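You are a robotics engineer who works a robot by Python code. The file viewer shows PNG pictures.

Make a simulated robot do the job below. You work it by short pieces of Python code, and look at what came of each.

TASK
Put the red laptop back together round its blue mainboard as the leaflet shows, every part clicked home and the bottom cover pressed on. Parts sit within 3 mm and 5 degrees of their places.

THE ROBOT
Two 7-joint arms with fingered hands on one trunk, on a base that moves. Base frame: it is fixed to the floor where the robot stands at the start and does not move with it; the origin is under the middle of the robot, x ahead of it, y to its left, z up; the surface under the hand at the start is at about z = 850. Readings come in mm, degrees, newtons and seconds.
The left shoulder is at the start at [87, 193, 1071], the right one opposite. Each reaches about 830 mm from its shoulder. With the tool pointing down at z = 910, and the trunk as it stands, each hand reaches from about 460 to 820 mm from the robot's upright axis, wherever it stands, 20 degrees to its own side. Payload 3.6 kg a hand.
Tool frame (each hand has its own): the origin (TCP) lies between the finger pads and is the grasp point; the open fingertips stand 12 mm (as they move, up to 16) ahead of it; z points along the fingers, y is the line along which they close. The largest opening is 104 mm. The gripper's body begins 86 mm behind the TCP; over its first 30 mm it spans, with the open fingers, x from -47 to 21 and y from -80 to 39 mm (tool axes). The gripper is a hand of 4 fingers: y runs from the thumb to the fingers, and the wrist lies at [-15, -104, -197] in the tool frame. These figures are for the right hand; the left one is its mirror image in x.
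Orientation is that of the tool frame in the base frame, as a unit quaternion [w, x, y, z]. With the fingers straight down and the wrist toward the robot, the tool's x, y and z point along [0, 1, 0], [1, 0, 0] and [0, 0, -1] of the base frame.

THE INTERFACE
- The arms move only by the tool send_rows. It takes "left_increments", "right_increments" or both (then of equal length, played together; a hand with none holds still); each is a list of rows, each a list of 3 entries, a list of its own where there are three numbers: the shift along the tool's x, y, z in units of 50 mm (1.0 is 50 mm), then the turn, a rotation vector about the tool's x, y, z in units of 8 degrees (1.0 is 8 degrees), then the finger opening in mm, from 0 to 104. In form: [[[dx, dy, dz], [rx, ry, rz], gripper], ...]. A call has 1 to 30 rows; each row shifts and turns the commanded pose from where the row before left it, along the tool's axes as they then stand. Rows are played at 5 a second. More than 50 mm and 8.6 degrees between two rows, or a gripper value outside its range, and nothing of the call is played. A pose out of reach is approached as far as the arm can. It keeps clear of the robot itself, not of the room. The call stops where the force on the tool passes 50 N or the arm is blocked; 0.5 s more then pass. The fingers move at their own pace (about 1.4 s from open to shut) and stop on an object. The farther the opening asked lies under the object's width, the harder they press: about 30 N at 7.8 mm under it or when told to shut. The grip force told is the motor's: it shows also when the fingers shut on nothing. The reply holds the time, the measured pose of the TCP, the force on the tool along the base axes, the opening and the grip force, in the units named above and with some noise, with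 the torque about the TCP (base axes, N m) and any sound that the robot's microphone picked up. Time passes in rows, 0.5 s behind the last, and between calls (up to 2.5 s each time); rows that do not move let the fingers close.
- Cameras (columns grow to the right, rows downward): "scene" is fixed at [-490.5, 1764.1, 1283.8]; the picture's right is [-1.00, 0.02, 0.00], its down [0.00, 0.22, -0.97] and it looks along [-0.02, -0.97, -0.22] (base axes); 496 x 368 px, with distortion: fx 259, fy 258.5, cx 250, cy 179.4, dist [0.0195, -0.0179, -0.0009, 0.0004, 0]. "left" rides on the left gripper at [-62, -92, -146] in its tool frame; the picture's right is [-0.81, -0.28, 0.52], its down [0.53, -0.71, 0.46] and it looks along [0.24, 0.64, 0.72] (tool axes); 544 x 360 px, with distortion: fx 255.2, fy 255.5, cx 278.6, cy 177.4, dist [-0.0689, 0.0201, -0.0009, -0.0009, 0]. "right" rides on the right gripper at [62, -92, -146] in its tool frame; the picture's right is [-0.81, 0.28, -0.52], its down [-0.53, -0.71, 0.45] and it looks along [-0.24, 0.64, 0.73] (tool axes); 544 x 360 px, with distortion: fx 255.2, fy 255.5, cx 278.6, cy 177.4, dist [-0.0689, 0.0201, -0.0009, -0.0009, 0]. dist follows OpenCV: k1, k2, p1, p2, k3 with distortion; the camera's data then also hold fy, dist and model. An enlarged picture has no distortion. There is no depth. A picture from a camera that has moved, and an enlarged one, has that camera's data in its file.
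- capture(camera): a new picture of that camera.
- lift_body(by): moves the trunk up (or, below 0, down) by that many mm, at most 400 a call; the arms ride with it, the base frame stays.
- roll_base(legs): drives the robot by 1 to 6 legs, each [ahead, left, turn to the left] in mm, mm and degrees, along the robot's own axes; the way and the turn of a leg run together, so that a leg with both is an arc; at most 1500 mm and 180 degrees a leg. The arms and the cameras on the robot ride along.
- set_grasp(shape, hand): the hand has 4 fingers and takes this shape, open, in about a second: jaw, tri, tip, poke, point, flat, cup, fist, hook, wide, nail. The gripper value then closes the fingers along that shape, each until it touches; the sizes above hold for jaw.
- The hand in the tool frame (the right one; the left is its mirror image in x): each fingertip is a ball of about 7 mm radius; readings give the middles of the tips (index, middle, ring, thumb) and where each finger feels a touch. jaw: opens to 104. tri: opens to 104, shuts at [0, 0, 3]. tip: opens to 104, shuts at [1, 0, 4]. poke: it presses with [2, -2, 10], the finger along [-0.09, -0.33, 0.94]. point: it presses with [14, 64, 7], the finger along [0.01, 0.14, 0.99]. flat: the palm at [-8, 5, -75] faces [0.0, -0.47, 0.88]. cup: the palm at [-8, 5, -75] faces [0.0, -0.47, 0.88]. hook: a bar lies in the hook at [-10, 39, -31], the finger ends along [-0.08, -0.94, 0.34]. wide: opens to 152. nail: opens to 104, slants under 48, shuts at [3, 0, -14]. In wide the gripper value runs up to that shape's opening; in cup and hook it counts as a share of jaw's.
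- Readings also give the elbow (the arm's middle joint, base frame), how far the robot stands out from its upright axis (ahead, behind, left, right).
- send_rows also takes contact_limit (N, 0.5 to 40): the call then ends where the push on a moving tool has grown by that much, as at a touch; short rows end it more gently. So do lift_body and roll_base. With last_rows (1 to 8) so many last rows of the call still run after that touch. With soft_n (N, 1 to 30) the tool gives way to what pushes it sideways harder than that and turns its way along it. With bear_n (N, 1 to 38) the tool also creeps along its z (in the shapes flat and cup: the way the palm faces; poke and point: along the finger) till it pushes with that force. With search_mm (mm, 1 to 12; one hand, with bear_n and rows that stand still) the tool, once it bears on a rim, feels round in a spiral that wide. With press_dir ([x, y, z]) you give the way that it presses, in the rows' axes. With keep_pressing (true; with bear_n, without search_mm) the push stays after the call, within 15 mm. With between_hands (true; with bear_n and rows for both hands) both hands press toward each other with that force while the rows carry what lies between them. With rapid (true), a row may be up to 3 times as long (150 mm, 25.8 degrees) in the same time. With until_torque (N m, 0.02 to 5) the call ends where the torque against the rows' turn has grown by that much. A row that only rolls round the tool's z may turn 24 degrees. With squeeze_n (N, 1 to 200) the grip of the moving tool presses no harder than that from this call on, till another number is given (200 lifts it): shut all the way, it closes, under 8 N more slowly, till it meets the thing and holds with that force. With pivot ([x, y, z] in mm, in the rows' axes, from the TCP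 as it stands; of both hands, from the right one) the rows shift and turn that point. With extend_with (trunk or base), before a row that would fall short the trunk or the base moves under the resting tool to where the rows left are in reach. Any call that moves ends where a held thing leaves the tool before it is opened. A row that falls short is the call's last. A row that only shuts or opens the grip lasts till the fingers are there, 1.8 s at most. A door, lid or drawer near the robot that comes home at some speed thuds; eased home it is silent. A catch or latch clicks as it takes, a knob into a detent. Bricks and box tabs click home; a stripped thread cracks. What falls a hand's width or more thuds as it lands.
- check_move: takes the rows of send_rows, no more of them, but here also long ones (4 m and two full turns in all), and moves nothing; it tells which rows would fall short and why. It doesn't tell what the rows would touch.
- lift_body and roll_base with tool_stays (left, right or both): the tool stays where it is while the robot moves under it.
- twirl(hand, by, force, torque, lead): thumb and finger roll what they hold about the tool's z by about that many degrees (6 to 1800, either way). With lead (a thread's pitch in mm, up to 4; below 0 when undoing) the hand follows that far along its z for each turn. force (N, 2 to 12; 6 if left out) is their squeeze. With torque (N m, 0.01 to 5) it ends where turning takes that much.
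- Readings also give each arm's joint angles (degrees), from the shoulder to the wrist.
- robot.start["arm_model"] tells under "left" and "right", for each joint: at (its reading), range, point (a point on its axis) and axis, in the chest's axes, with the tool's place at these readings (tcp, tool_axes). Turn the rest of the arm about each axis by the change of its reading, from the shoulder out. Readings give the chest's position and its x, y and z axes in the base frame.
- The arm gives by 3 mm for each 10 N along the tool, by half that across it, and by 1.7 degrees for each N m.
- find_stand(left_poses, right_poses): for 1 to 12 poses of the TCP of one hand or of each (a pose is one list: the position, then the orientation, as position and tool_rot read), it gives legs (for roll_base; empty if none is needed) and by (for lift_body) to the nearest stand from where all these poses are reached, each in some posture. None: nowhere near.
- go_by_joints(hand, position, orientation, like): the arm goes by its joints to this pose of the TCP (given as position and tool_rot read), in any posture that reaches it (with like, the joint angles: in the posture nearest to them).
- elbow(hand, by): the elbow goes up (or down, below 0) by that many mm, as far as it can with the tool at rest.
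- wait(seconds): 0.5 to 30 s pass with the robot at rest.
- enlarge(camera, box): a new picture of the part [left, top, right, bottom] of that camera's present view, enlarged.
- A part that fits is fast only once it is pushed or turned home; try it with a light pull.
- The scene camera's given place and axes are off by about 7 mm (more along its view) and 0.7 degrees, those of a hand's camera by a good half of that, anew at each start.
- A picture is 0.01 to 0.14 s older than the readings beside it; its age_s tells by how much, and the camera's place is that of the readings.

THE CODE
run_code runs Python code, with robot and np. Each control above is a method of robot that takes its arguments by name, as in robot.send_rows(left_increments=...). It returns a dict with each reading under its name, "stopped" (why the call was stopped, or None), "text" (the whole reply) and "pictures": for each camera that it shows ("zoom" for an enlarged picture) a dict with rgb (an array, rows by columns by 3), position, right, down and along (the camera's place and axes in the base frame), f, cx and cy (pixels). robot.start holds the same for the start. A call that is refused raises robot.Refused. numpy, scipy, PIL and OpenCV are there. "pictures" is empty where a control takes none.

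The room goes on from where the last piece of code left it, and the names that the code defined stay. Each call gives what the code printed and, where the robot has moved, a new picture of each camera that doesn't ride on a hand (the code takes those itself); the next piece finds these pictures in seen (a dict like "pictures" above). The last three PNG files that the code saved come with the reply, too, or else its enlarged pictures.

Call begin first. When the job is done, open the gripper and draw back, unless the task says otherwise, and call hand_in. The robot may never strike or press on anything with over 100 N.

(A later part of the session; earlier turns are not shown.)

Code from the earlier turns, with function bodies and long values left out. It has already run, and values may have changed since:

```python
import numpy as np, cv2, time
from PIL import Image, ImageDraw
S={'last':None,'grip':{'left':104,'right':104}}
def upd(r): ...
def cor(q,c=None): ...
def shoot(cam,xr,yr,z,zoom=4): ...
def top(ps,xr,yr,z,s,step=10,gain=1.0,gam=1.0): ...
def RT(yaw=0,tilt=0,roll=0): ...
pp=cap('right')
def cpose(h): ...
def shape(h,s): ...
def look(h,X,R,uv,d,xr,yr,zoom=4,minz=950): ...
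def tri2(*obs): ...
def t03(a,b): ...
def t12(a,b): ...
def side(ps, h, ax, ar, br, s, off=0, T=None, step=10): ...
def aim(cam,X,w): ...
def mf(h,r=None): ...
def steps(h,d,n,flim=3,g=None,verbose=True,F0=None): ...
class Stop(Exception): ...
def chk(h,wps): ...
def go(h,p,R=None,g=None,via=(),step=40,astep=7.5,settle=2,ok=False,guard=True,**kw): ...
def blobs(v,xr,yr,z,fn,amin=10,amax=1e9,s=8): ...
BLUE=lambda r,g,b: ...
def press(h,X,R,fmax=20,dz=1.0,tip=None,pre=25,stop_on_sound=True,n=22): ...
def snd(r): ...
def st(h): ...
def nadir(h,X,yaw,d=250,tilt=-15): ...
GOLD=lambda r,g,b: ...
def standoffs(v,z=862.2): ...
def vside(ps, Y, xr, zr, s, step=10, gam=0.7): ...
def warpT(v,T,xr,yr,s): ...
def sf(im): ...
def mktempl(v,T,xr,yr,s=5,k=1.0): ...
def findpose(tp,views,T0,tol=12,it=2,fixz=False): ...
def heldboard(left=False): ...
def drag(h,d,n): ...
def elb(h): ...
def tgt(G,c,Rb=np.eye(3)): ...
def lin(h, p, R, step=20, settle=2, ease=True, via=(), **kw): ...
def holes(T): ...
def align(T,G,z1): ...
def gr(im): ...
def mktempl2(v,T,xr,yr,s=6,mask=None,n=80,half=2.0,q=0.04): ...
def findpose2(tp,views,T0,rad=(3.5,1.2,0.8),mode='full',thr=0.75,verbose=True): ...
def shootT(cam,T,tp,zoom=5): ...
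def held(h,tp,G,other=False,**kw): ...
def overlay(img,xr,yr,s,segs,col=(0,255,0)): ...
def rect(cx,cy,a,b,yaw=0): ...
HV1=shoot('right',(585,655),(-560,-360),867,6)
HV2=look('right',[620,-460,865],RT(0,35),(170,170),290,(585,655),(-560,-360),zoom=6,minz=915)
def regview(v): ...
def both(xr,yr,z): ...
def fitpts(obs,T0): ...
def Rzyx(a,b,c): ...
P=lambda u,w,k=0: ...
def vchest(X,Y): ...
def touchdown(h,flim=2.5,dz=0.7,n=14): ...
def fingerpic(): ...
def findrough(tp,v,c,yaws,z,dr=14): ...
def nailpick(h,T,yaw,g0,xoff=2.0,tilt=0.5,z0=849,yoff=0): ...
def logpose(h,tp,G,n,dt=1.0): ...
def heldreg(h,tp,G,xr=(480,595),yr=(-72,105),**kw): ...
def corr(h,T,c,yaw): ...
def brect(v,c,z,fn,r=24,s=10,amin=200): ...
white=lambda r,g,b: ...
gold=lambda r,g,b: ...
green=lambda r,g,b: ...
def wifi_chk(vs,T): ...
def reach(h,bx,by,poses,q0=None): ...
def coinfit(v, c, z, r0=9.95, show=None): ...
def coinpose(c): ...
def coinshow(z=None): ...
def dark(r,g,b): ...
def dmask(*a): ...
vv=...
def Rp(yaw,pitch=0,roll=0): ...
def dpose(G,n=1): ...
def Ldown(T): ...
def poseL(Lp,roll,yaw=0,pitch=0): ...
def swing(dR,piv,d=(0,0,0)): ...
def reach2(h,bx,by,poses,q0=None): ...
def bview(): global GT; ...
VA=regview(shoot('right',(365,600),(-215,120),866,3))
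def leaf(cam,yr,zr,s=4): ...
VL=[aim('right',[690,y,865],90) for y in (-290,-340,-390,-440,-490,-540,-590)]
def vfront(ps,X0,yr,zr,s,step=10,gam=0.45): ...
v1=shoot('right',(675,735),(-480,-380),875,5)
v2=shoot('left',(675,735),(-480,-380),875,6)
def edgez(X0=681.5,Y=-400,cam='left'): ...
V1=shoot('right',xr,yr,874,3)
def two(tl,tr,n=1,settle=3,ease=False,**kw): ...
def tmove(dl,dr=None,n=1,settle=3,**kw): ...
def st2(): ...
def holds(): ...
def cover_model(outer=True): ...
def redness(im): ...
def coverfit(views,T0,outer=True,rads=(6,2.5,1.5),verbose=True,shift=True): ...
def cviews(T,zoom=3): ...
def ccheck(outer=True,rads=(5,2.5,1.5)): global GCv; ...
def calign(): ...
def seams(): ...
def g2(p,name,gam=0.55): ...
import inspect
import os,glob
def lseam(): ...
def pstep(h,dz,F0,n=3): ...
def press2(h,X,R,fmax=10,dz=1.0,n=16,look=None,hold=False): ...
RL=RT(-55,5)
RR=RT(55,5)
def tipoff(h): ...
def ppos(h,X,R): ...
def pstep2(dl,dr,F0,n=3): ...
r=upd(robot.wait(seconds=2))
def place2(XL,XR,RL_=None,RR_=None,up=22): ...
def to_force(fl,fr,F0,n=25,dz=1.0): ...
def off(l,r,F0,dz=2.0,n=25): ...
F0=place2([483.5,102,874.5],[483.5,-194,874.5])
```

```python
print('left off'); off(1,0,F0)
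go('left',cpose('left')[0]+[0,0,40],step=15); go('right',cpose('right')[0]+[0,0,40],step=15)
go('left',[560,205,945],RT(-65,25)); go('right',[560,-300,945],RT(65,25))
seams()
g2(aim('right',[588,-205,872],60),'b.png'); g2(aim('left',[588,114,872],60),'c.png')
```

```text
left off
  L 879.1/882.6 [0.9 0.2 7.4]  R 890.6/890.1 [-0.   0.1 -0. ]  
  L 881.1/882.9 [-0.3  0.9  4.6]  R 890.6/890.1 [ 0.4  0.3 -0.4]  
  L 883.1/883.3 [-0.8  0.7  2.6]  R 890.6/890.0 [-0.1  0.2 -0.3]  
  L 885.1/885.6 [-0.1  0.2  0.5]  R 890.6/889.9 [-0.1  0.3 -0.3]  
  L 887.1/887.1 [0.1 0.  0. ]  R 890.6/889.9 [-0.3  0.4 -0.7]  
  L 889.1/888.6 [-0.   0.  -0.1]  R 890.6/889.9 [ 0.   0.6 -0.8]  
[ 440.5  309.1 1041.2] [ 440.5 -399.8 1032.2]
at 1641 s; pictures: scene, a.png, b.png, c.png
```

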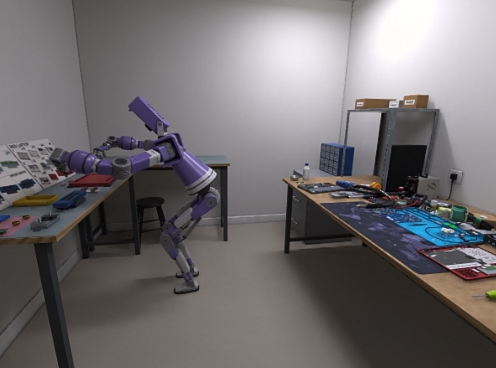

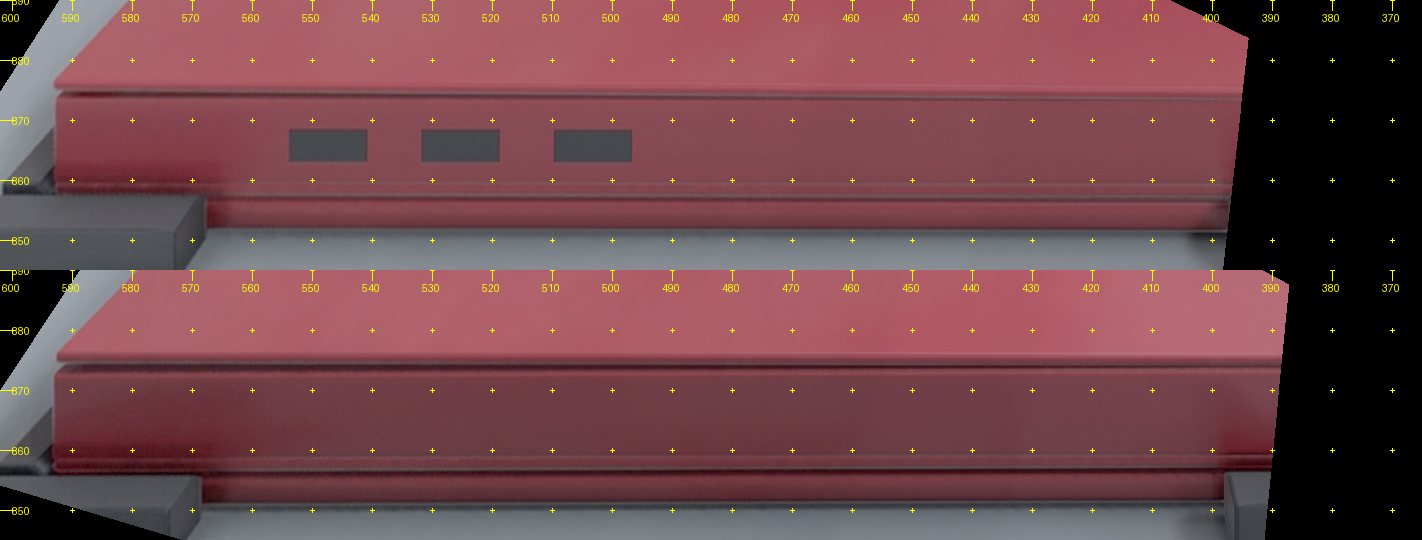

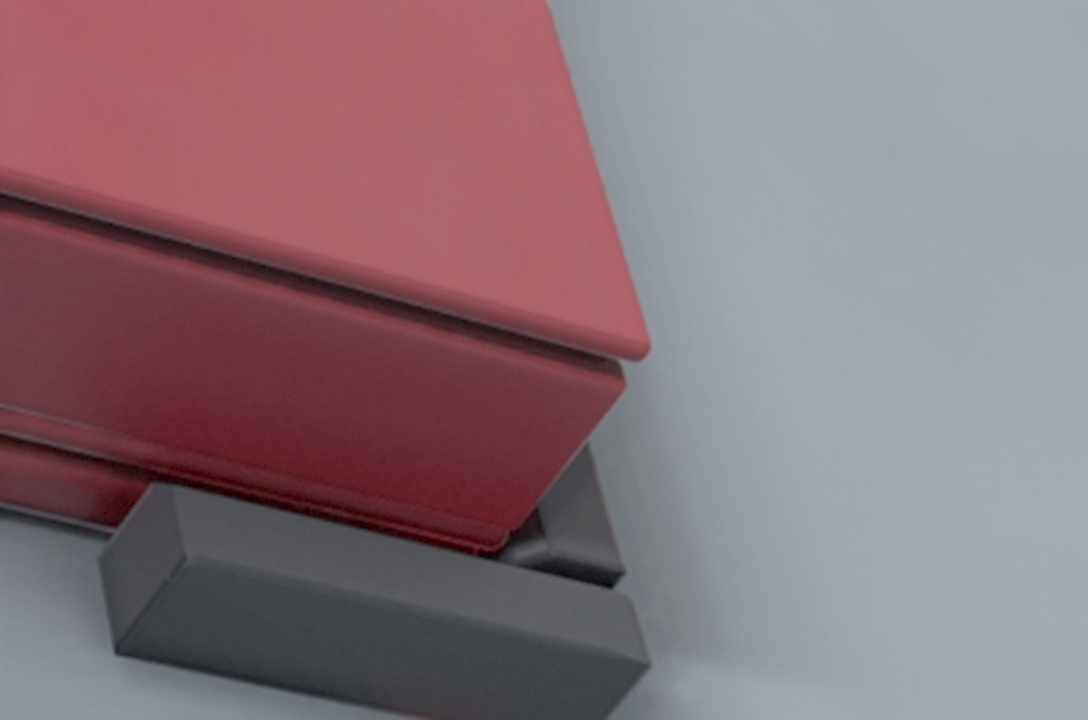

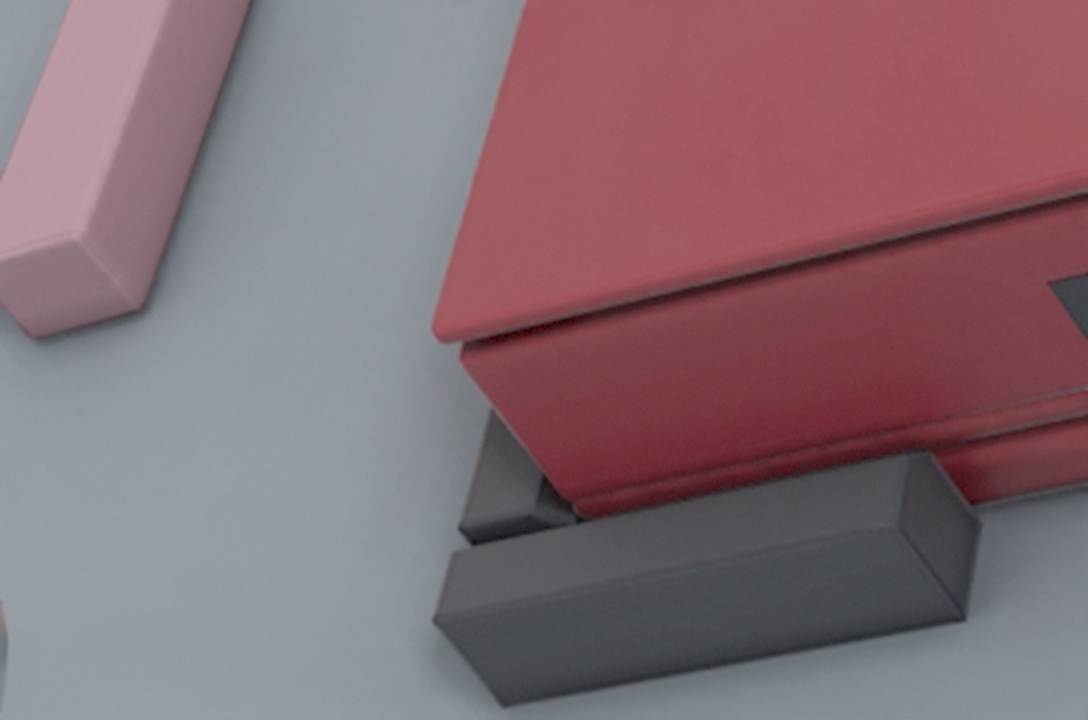

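```python
import time
from PIL import ImageDraw
def rseam():
    vr=shoot('right',(365,600),(-215,-180),865,5)
    return vside(vr,-205.8,(365,602),(866,882),6,10,gam=0.55)
def lab(im,t):
    I=Image.fromarray(np.ascontiguousarray(im)); ImageDraw.Draw(I).text((1300,40),t,fill=(255,255,255)); return np.array(I)
def probe(h,X,R,levels,seamf,ims,name):
    XL,XR=(X,None) if h=='left' else (None,X)
    F0=place2(XL,XR,R,R)
    for f in levels:
        o=to_force(f if h=='left' else 0,f if h=='right' else 0,F0)
        F=mf(h)-F0[0 if h=='left' else 1]
        ims.append(lab(seamf(),'%s %.1fN %s'%(name,F[2],o)))
    o=off(h=='left',h=='right',F0,dz=3.0)
    go(h,cpose(h)[0]+[0,0,20],step=12)
    ims.append(lab(seamf(),'%s off %s'%(name,o)))
ims=[lab(rseam(),'rest')]
go('left',[520,100,950],RT(-40,12))
RL2=RT(-25,5)
probe('left',[483.5,-46,874.5],RL2,[1.5,4,10,20],rseam,ims,'centre')
Image.fromarray(np.vstack(ims)).save('a.png')
```

```text
  L 888.1/889.1 [0.2 0.3 0. ]  R 944.9/944.5 [0.1 0.  0.1]  
  L 887.1/886.9 [0.3 0.3 0.5]  R 944.9/944.5 [-0.2  0.  -0.2]  
  L 886.1/886.2 [-0.4  0.1  0.4]  R 944.9/944.5 [-0.1 -0.1  0.1]  
  L 885.1/885.9 [-0.4 -0.1  2.3]  R 944.9/944.8 [-0.2 -0.1 -0. ]  
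  L 884.1/887.2 [-0.6  0.6  4. ]  R 944.9/945.0 [ 0.1 -0.2  0.1] ['heard: snap'] 
  L 883.1/887.0 [-1.1  1.3  5.7]  R 944.9/945.0 [ 0. -0. -0.]  
  L 882.1/886.9 [-2.   2.   7.4]  R 944.9/944.9 [-0.  -0.1 -0.1]  
  L 881.1/887.1 [-2.3  1.3  9.2]  R 944.9/944.5 [-0.3  0.1  0.1]  
  L 880.1/885.1 [-2.7  2.3 10.4]  R 944.9/944.5 [-0.2  0.1  0. ]  
  L 879.1/885.6 [-2.5  1.8 12.5]  R 944.9/944.5 [ 0.1  0.  -0. ]  
  L 878.1/885.5 [ 0.3  0.8 12.3]  R 944.9/944.9 [ 0.1  0.5 -0. ]  
  L 877.1/885.2 [ 2.   0.5 14.1]  R 944.9/945.0 [0.1 0.  0.1]  
  L 876.1/885.6 [-0.9  2.4 16.2]  R 944.9/944.8 [0.2 0.2 0.5]  
  L 875.1/885.4 [-1.6  2.6 18.2]  R 944.9/944.9 [ 0.1 -0.5  0. ]  
  L 874.1/885.9 [-1.9  3.3 19.7]  R 944.9/944.4 [0.2 0.1 0.2]  
  L 873.1/885.9 [-1.5  3.2 22.4]  R 944.9/944.5 [-0.2 -0.1 -0.1]  
  L 876.1/886.0 [-2.2  2.7 17.3]  R 944.9/944.5 [ 0. -0.  0.]  
  L 879.1/886.2 [-3.5  2.8 13.1]  R 944.9/944.4 [0.2 0.2 0.1]  
  L 882.1/886.2 [-3.6  1.8  8.2]  R 944.9/944.2 [ 0.  -0.1  0.2]  
  L 885.1/885.9 [-0.5  0.1  3.8]  R 944.9/943.9 [ 0.3 -0.2 -0.1] ['heard: pop'] 
  L 888.1/887.6 [-0.1  0.3 -0.3]  R 944.9/944.8 [ 0.3 -0.1 -0.6]  
  L 890.1/890.8 [-0.3  0.5  0.1]  R 944.9/944.9 [ 0.1 -0.2 -0.3]
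at 1671 s; pictures: scene, a.png
```

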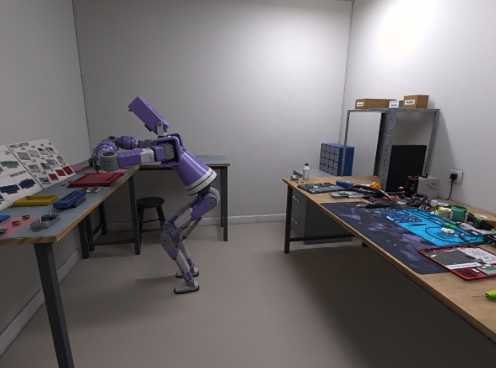

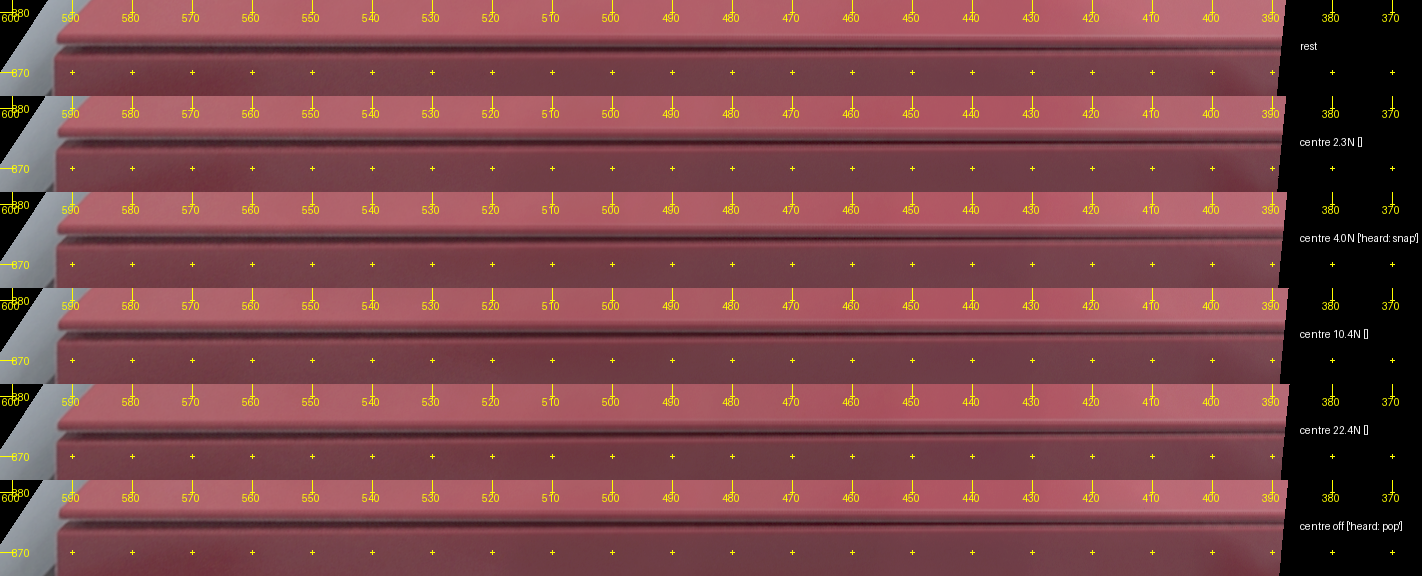

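View /workdir/runs/start0/o.png

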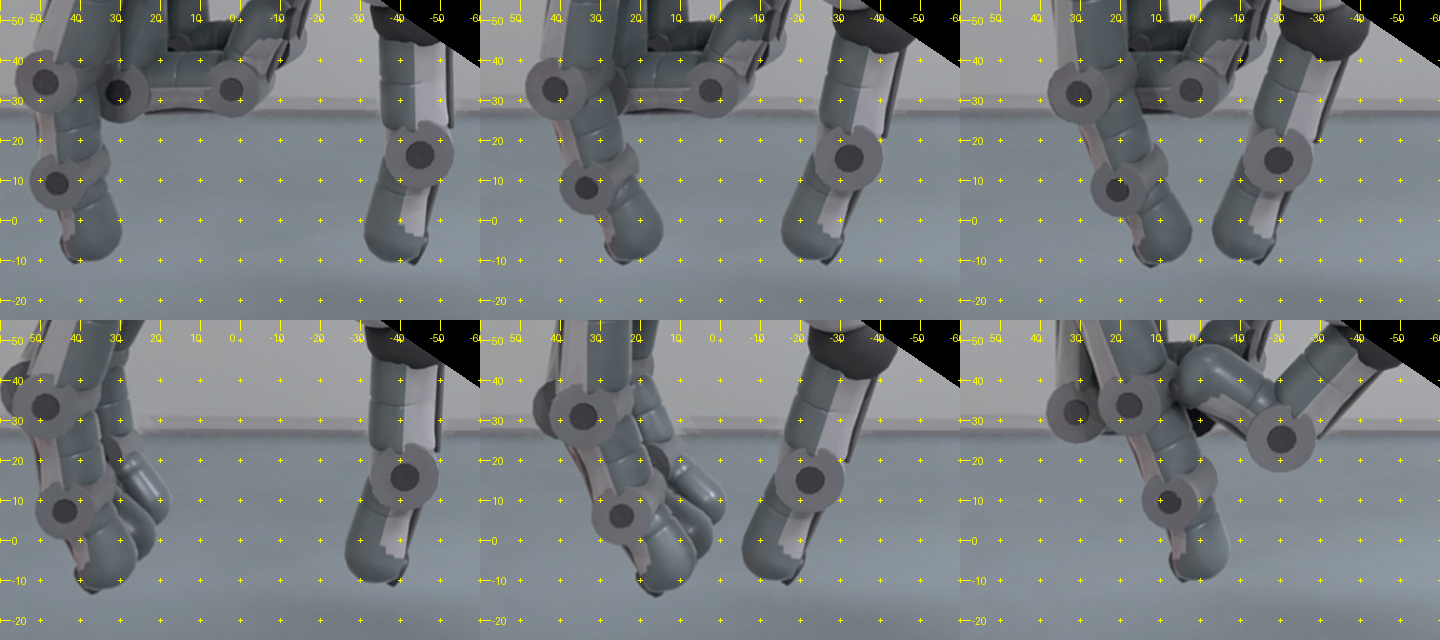

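```python
for f in sorted(glob.glob('*.png'),key=os.path.getmtime): print(f,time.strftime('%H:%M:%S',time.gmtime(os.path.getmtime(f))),Image.open(f).size)
def ispic(v): return isinstance(v,dict) and 'rgb' in v
for k,v in list(globals().items()):
    if ispic(v): print('pic',k,np.round(cor(v)['position']) if 'position' in v else '',end='; ')
    elif isinstance(v,(list,tuple)) and len(v) and ispic(v[0]): print('list',k,len(v),np.round(cor(v[0])['position']),end='; ')
print()
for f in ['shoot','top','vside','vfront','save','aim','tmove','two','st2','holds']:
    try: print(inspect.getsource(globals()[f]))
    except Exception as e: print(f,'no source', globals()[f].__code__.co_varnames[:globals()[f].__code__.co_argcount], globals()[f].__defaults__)
```

```text
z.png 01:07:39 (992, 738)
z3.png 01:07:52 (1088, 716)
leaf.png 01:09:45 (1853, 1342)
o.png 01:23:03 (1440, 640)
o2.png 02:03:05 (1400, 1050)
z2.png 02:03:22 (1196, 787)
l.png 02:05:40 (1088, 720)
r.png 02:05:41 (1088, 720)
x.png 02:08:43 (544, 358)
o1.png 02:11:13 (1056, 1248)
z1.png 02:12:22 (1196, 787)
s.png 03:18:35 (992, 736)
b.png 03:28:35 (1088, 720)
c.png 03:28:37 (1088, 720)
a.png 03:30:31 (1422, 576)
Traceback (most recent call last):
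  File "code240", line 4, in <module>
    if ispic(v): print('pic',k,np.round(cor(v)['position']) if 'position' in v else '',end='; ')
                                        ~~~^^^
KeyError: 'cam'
at 1671 s; pictures: none, as the robot has not moved
```

```python
def cp_(v):
    try: return np.round(cor(v)['position'])
    except Exception as e: return '?'
for k,v in list(globals().items()):
    if ispic(v): print('pic',k,cp_(v),end='; ')
    elif isinstance(v,(list,tuple)) and len(v) and ispic(v[0]): print('list',k,len(v),cp_(v[0]),end='; ')
print()
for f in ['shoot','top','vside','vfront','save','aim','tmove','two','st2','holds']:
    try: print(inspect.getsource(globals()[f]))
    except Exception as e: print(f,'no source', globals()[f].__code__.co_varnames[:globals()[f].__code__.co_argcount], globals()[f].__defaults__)
```

```text
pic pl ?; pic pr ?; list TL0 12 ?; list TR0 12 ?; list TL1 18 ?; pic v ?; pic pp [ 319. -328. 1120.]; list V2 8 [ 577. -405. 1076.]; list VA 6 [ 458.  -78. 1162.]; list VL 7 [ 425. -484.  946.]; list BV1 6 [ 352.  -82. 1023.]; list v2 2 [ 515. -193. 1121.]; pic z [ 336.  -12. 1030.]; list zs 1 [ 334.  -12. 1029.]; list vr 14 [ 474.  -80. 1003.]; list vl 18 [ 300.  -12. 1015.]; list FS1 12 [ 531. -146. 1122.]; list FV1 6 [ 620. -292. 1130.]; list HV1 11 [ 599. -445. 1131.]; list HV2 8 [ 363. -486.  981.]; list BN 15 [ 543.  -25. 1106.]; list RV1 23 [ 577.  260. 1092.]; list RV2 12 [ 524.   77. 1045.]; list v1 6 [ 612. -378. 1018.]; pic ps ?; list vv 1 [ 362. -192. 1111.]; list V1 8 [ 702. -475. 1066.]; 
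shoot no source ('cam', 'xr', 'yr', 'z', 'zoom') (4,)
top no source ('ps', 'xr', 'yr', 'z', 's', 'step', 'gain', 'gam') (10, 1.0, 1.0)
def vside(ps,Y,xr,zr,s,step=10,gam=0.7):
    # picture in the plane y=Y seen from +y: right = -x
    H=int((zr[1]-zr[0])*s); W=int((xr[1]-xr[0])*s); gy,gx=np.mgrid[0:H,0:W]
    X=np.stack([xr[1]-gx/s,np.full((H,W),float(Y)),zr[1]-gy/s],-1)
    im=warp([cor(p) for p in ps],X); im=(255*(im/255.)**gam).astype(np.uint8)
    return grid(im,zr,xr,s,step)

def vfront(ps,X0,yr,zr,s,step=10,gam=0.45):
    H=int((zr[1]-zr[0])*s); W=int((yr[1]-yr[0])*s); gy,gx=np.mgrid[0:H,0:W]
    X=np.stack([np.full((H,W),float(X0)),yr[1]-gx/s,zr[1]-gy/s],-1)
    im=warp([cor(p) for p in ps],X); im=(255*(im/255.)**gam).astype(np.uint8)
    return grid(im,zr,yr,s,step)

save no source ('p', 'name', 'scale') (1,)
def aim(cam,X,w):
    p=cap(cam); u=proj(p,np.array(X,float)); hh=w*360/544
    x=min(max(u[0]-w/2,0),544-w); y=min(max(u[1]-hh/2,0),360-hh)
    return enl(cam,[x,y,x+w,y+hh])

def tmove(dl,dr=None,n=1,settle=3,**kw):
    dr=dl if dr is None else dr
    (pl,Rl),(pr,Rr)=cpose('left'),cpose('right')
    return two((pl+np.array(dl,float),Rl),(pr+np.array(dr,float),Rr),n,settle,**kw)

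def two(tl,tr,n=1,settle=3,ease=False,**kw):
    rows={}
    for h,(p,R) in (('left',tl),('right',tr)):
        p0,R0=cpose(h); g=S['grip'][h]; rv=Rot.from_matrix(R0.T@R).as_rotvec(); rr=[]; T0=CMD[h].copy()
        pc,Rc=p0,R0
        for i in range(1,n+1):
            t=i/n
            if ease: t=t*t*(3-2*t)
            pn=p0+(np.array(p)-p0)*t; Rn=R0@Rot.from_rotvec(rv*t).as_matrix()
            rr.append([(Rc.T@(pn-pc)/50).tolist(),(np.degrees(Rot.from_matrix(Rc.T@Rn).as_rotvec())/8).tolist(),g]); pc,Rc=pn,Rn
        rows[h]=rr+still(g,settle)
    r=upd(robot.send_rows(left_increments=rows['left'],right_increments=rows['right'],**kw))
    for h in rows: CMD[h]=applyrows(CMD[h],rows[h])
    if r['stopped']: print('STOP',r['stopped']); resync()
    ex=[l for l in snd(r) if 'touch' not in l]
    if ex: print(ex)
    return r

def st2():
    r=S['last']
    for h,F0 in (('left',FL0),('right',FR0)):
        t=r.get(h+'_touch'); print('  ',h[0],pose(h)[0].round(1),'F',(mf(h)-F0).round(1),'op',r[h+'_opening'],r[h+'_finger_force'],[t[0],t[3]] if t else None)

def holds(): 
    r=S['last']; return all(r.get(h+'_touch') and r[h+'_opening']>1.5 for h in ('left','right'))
at 1671 s; pictures: none, as the robot has not moved
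```

```python
def sheet(ps,name,cols=3,w=544,gam=0.7):
    ims=[]
    for p in ps:
        a=(255*(p['rgb']/255.)**gam).astype(np.uint8); I=Image.fromarray(a).resize((w,int(w*360/544)))
        ImageDraw.Draw(I).text((4,4),str(cp_(p)),fill=(255,255,0)); ims.append(np.array(I))
    while len(ims)%cols: ims.append(np.zeros_like(ims[0]))
    Image.fromarray(np.vstack([np.hstack(ims[i:i+cols]) for i in range(0,len(ims),cols)])).save(name)
sheet(V1+vv+[pp]+v2,'a.png')
sheet(v1+VL[:3]+VA[:3],'b.png')
sheet(HV1[:6]+HV2[:6],'c.png')
```

```text
at 1671 s; pictures: a.png, b.png, c.png
```

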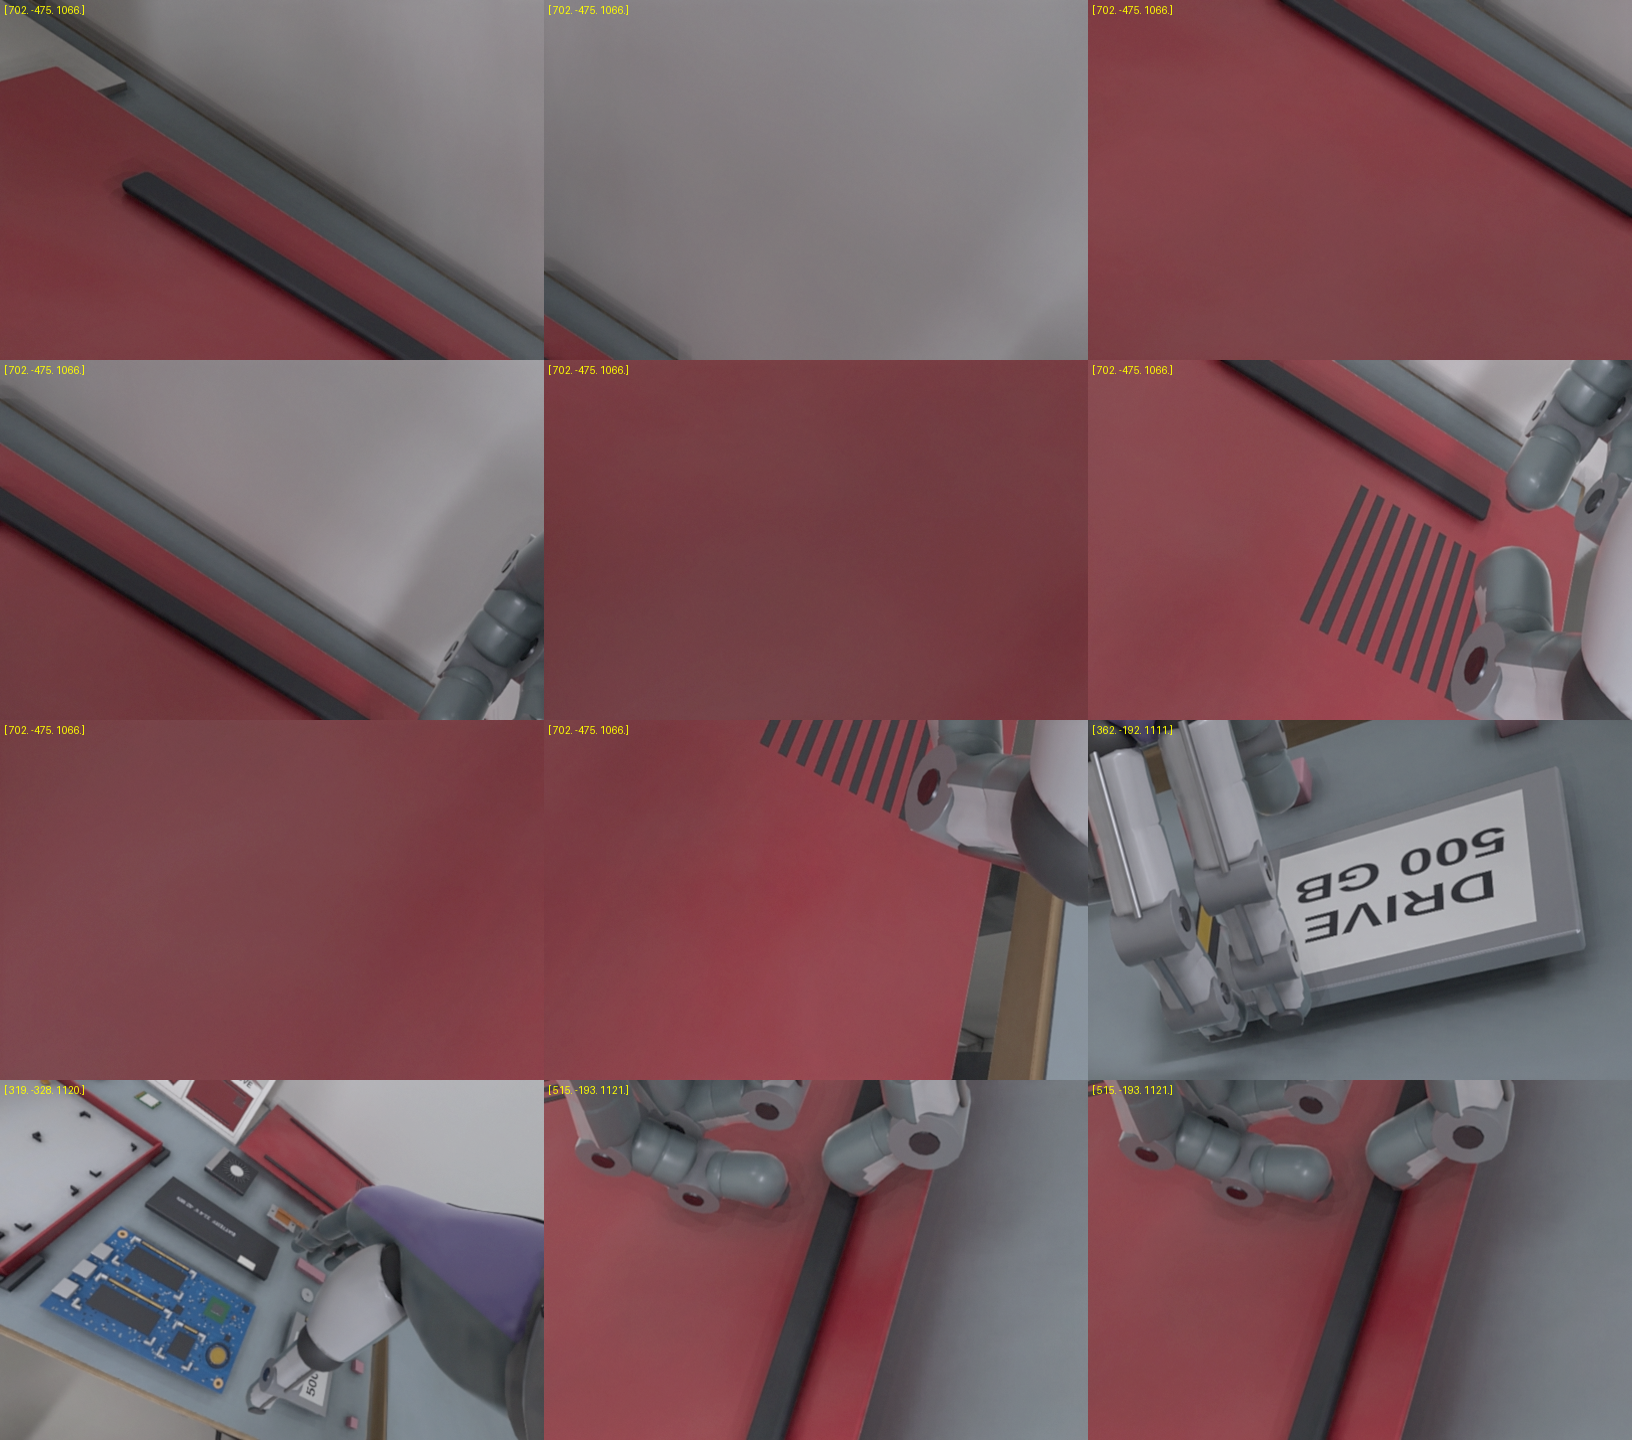

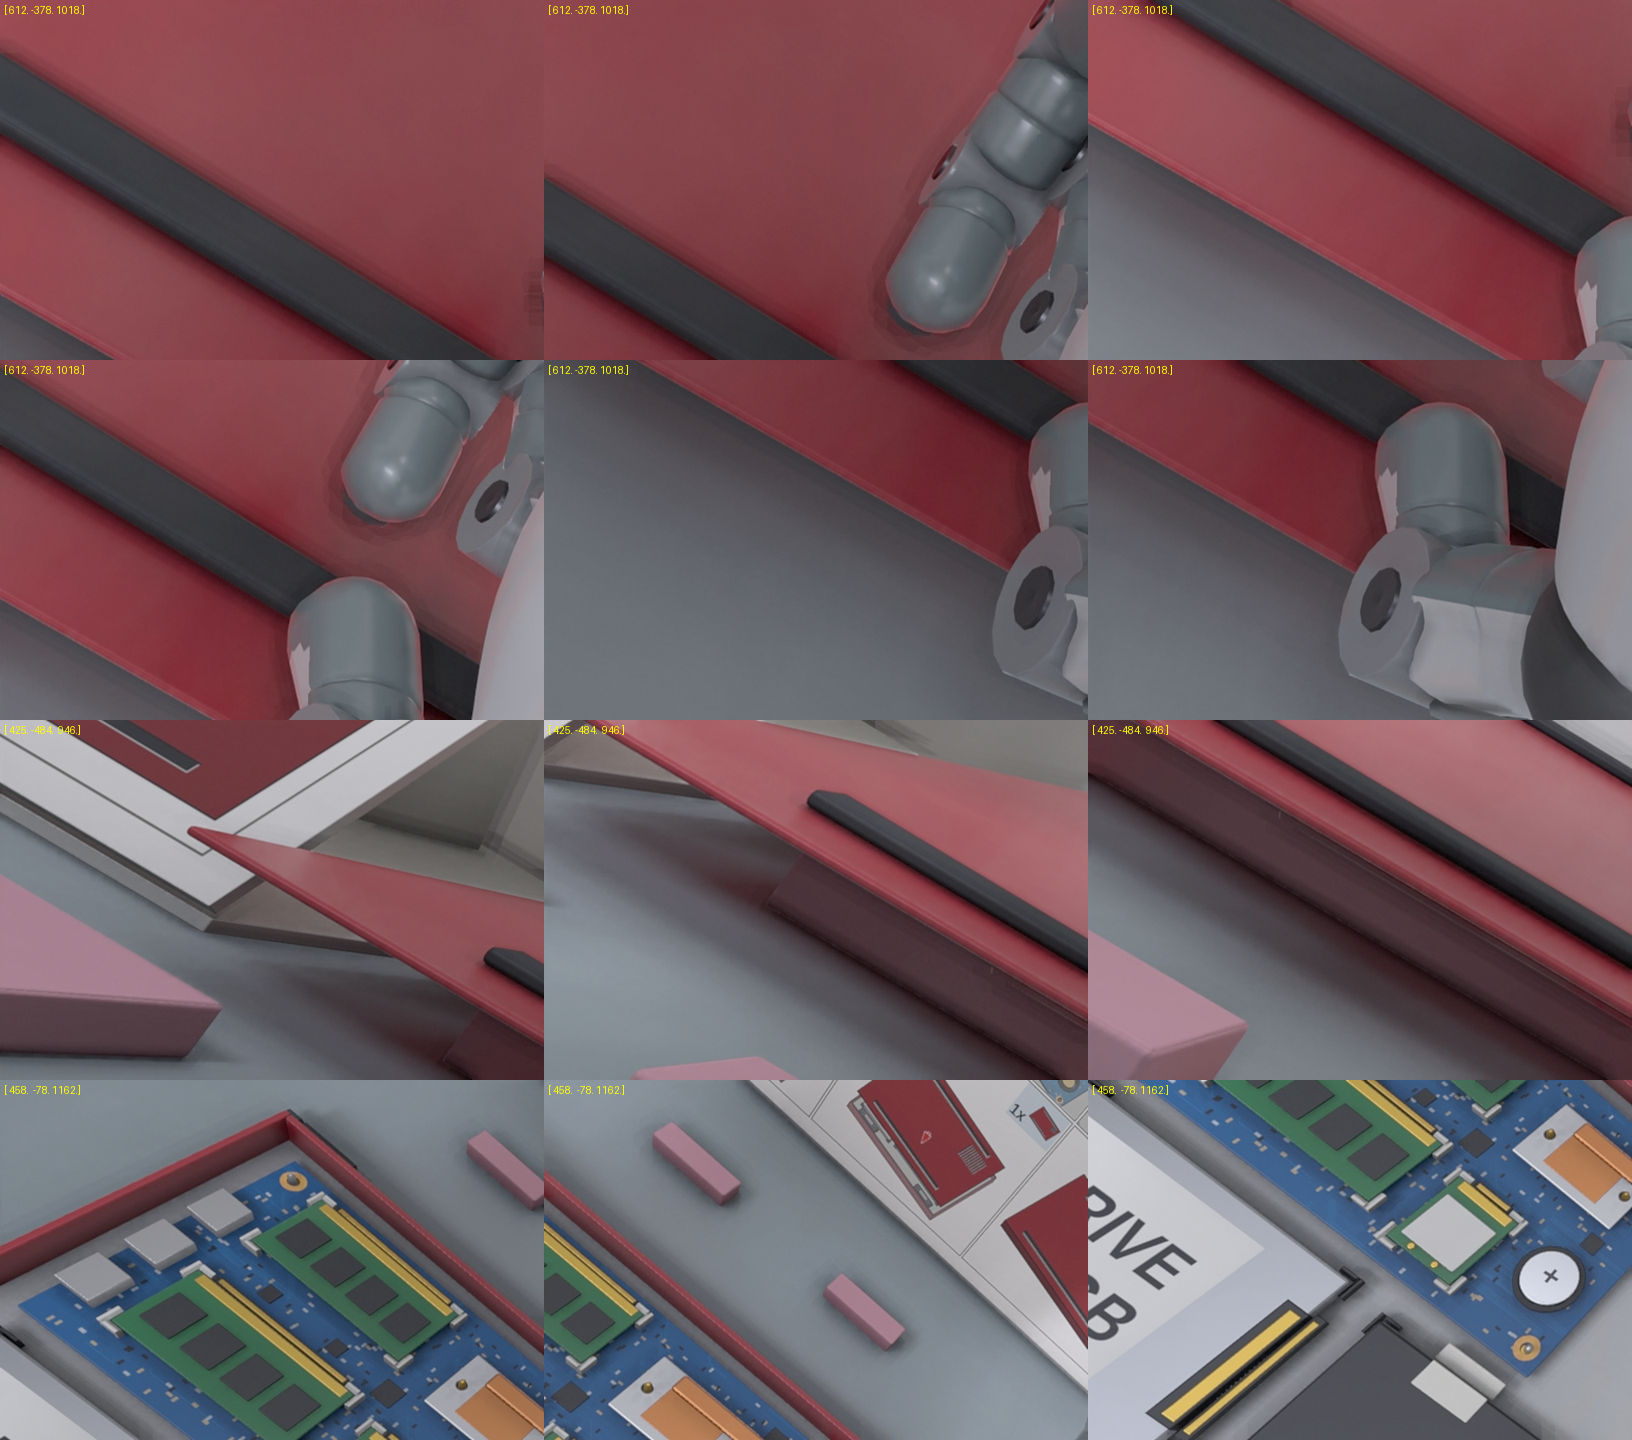

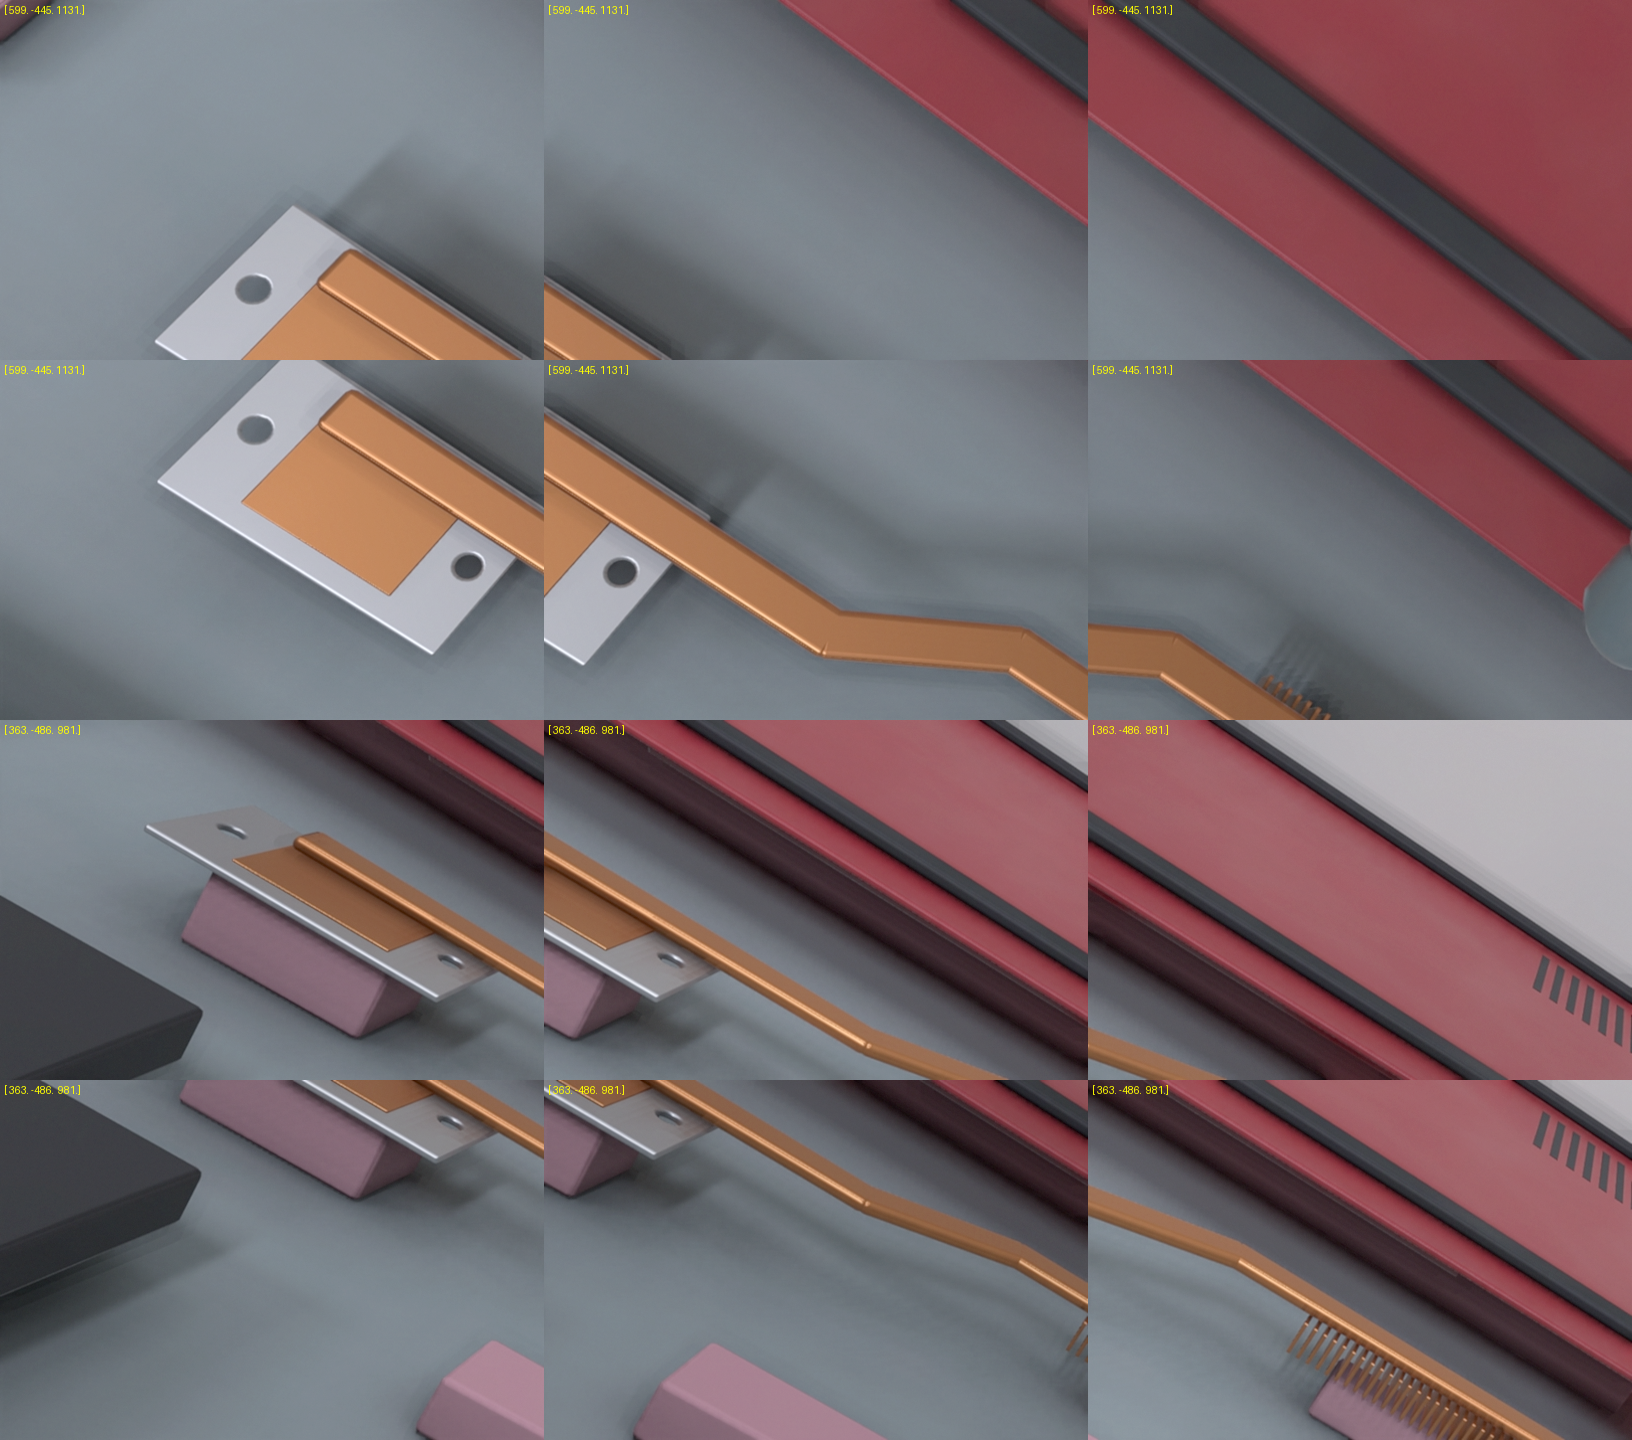

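```python
sheet(VA[2:],'a.png',cols=2,w=900)
im=top(VA,(365,605),(-215,125),869,4.5,gam=0.7)
(im if isinstance(im,Image.Image) else Image.fromarray(im)).save('b.png')
```

```text
at 1671 s; pictures: a.png, b.png
```

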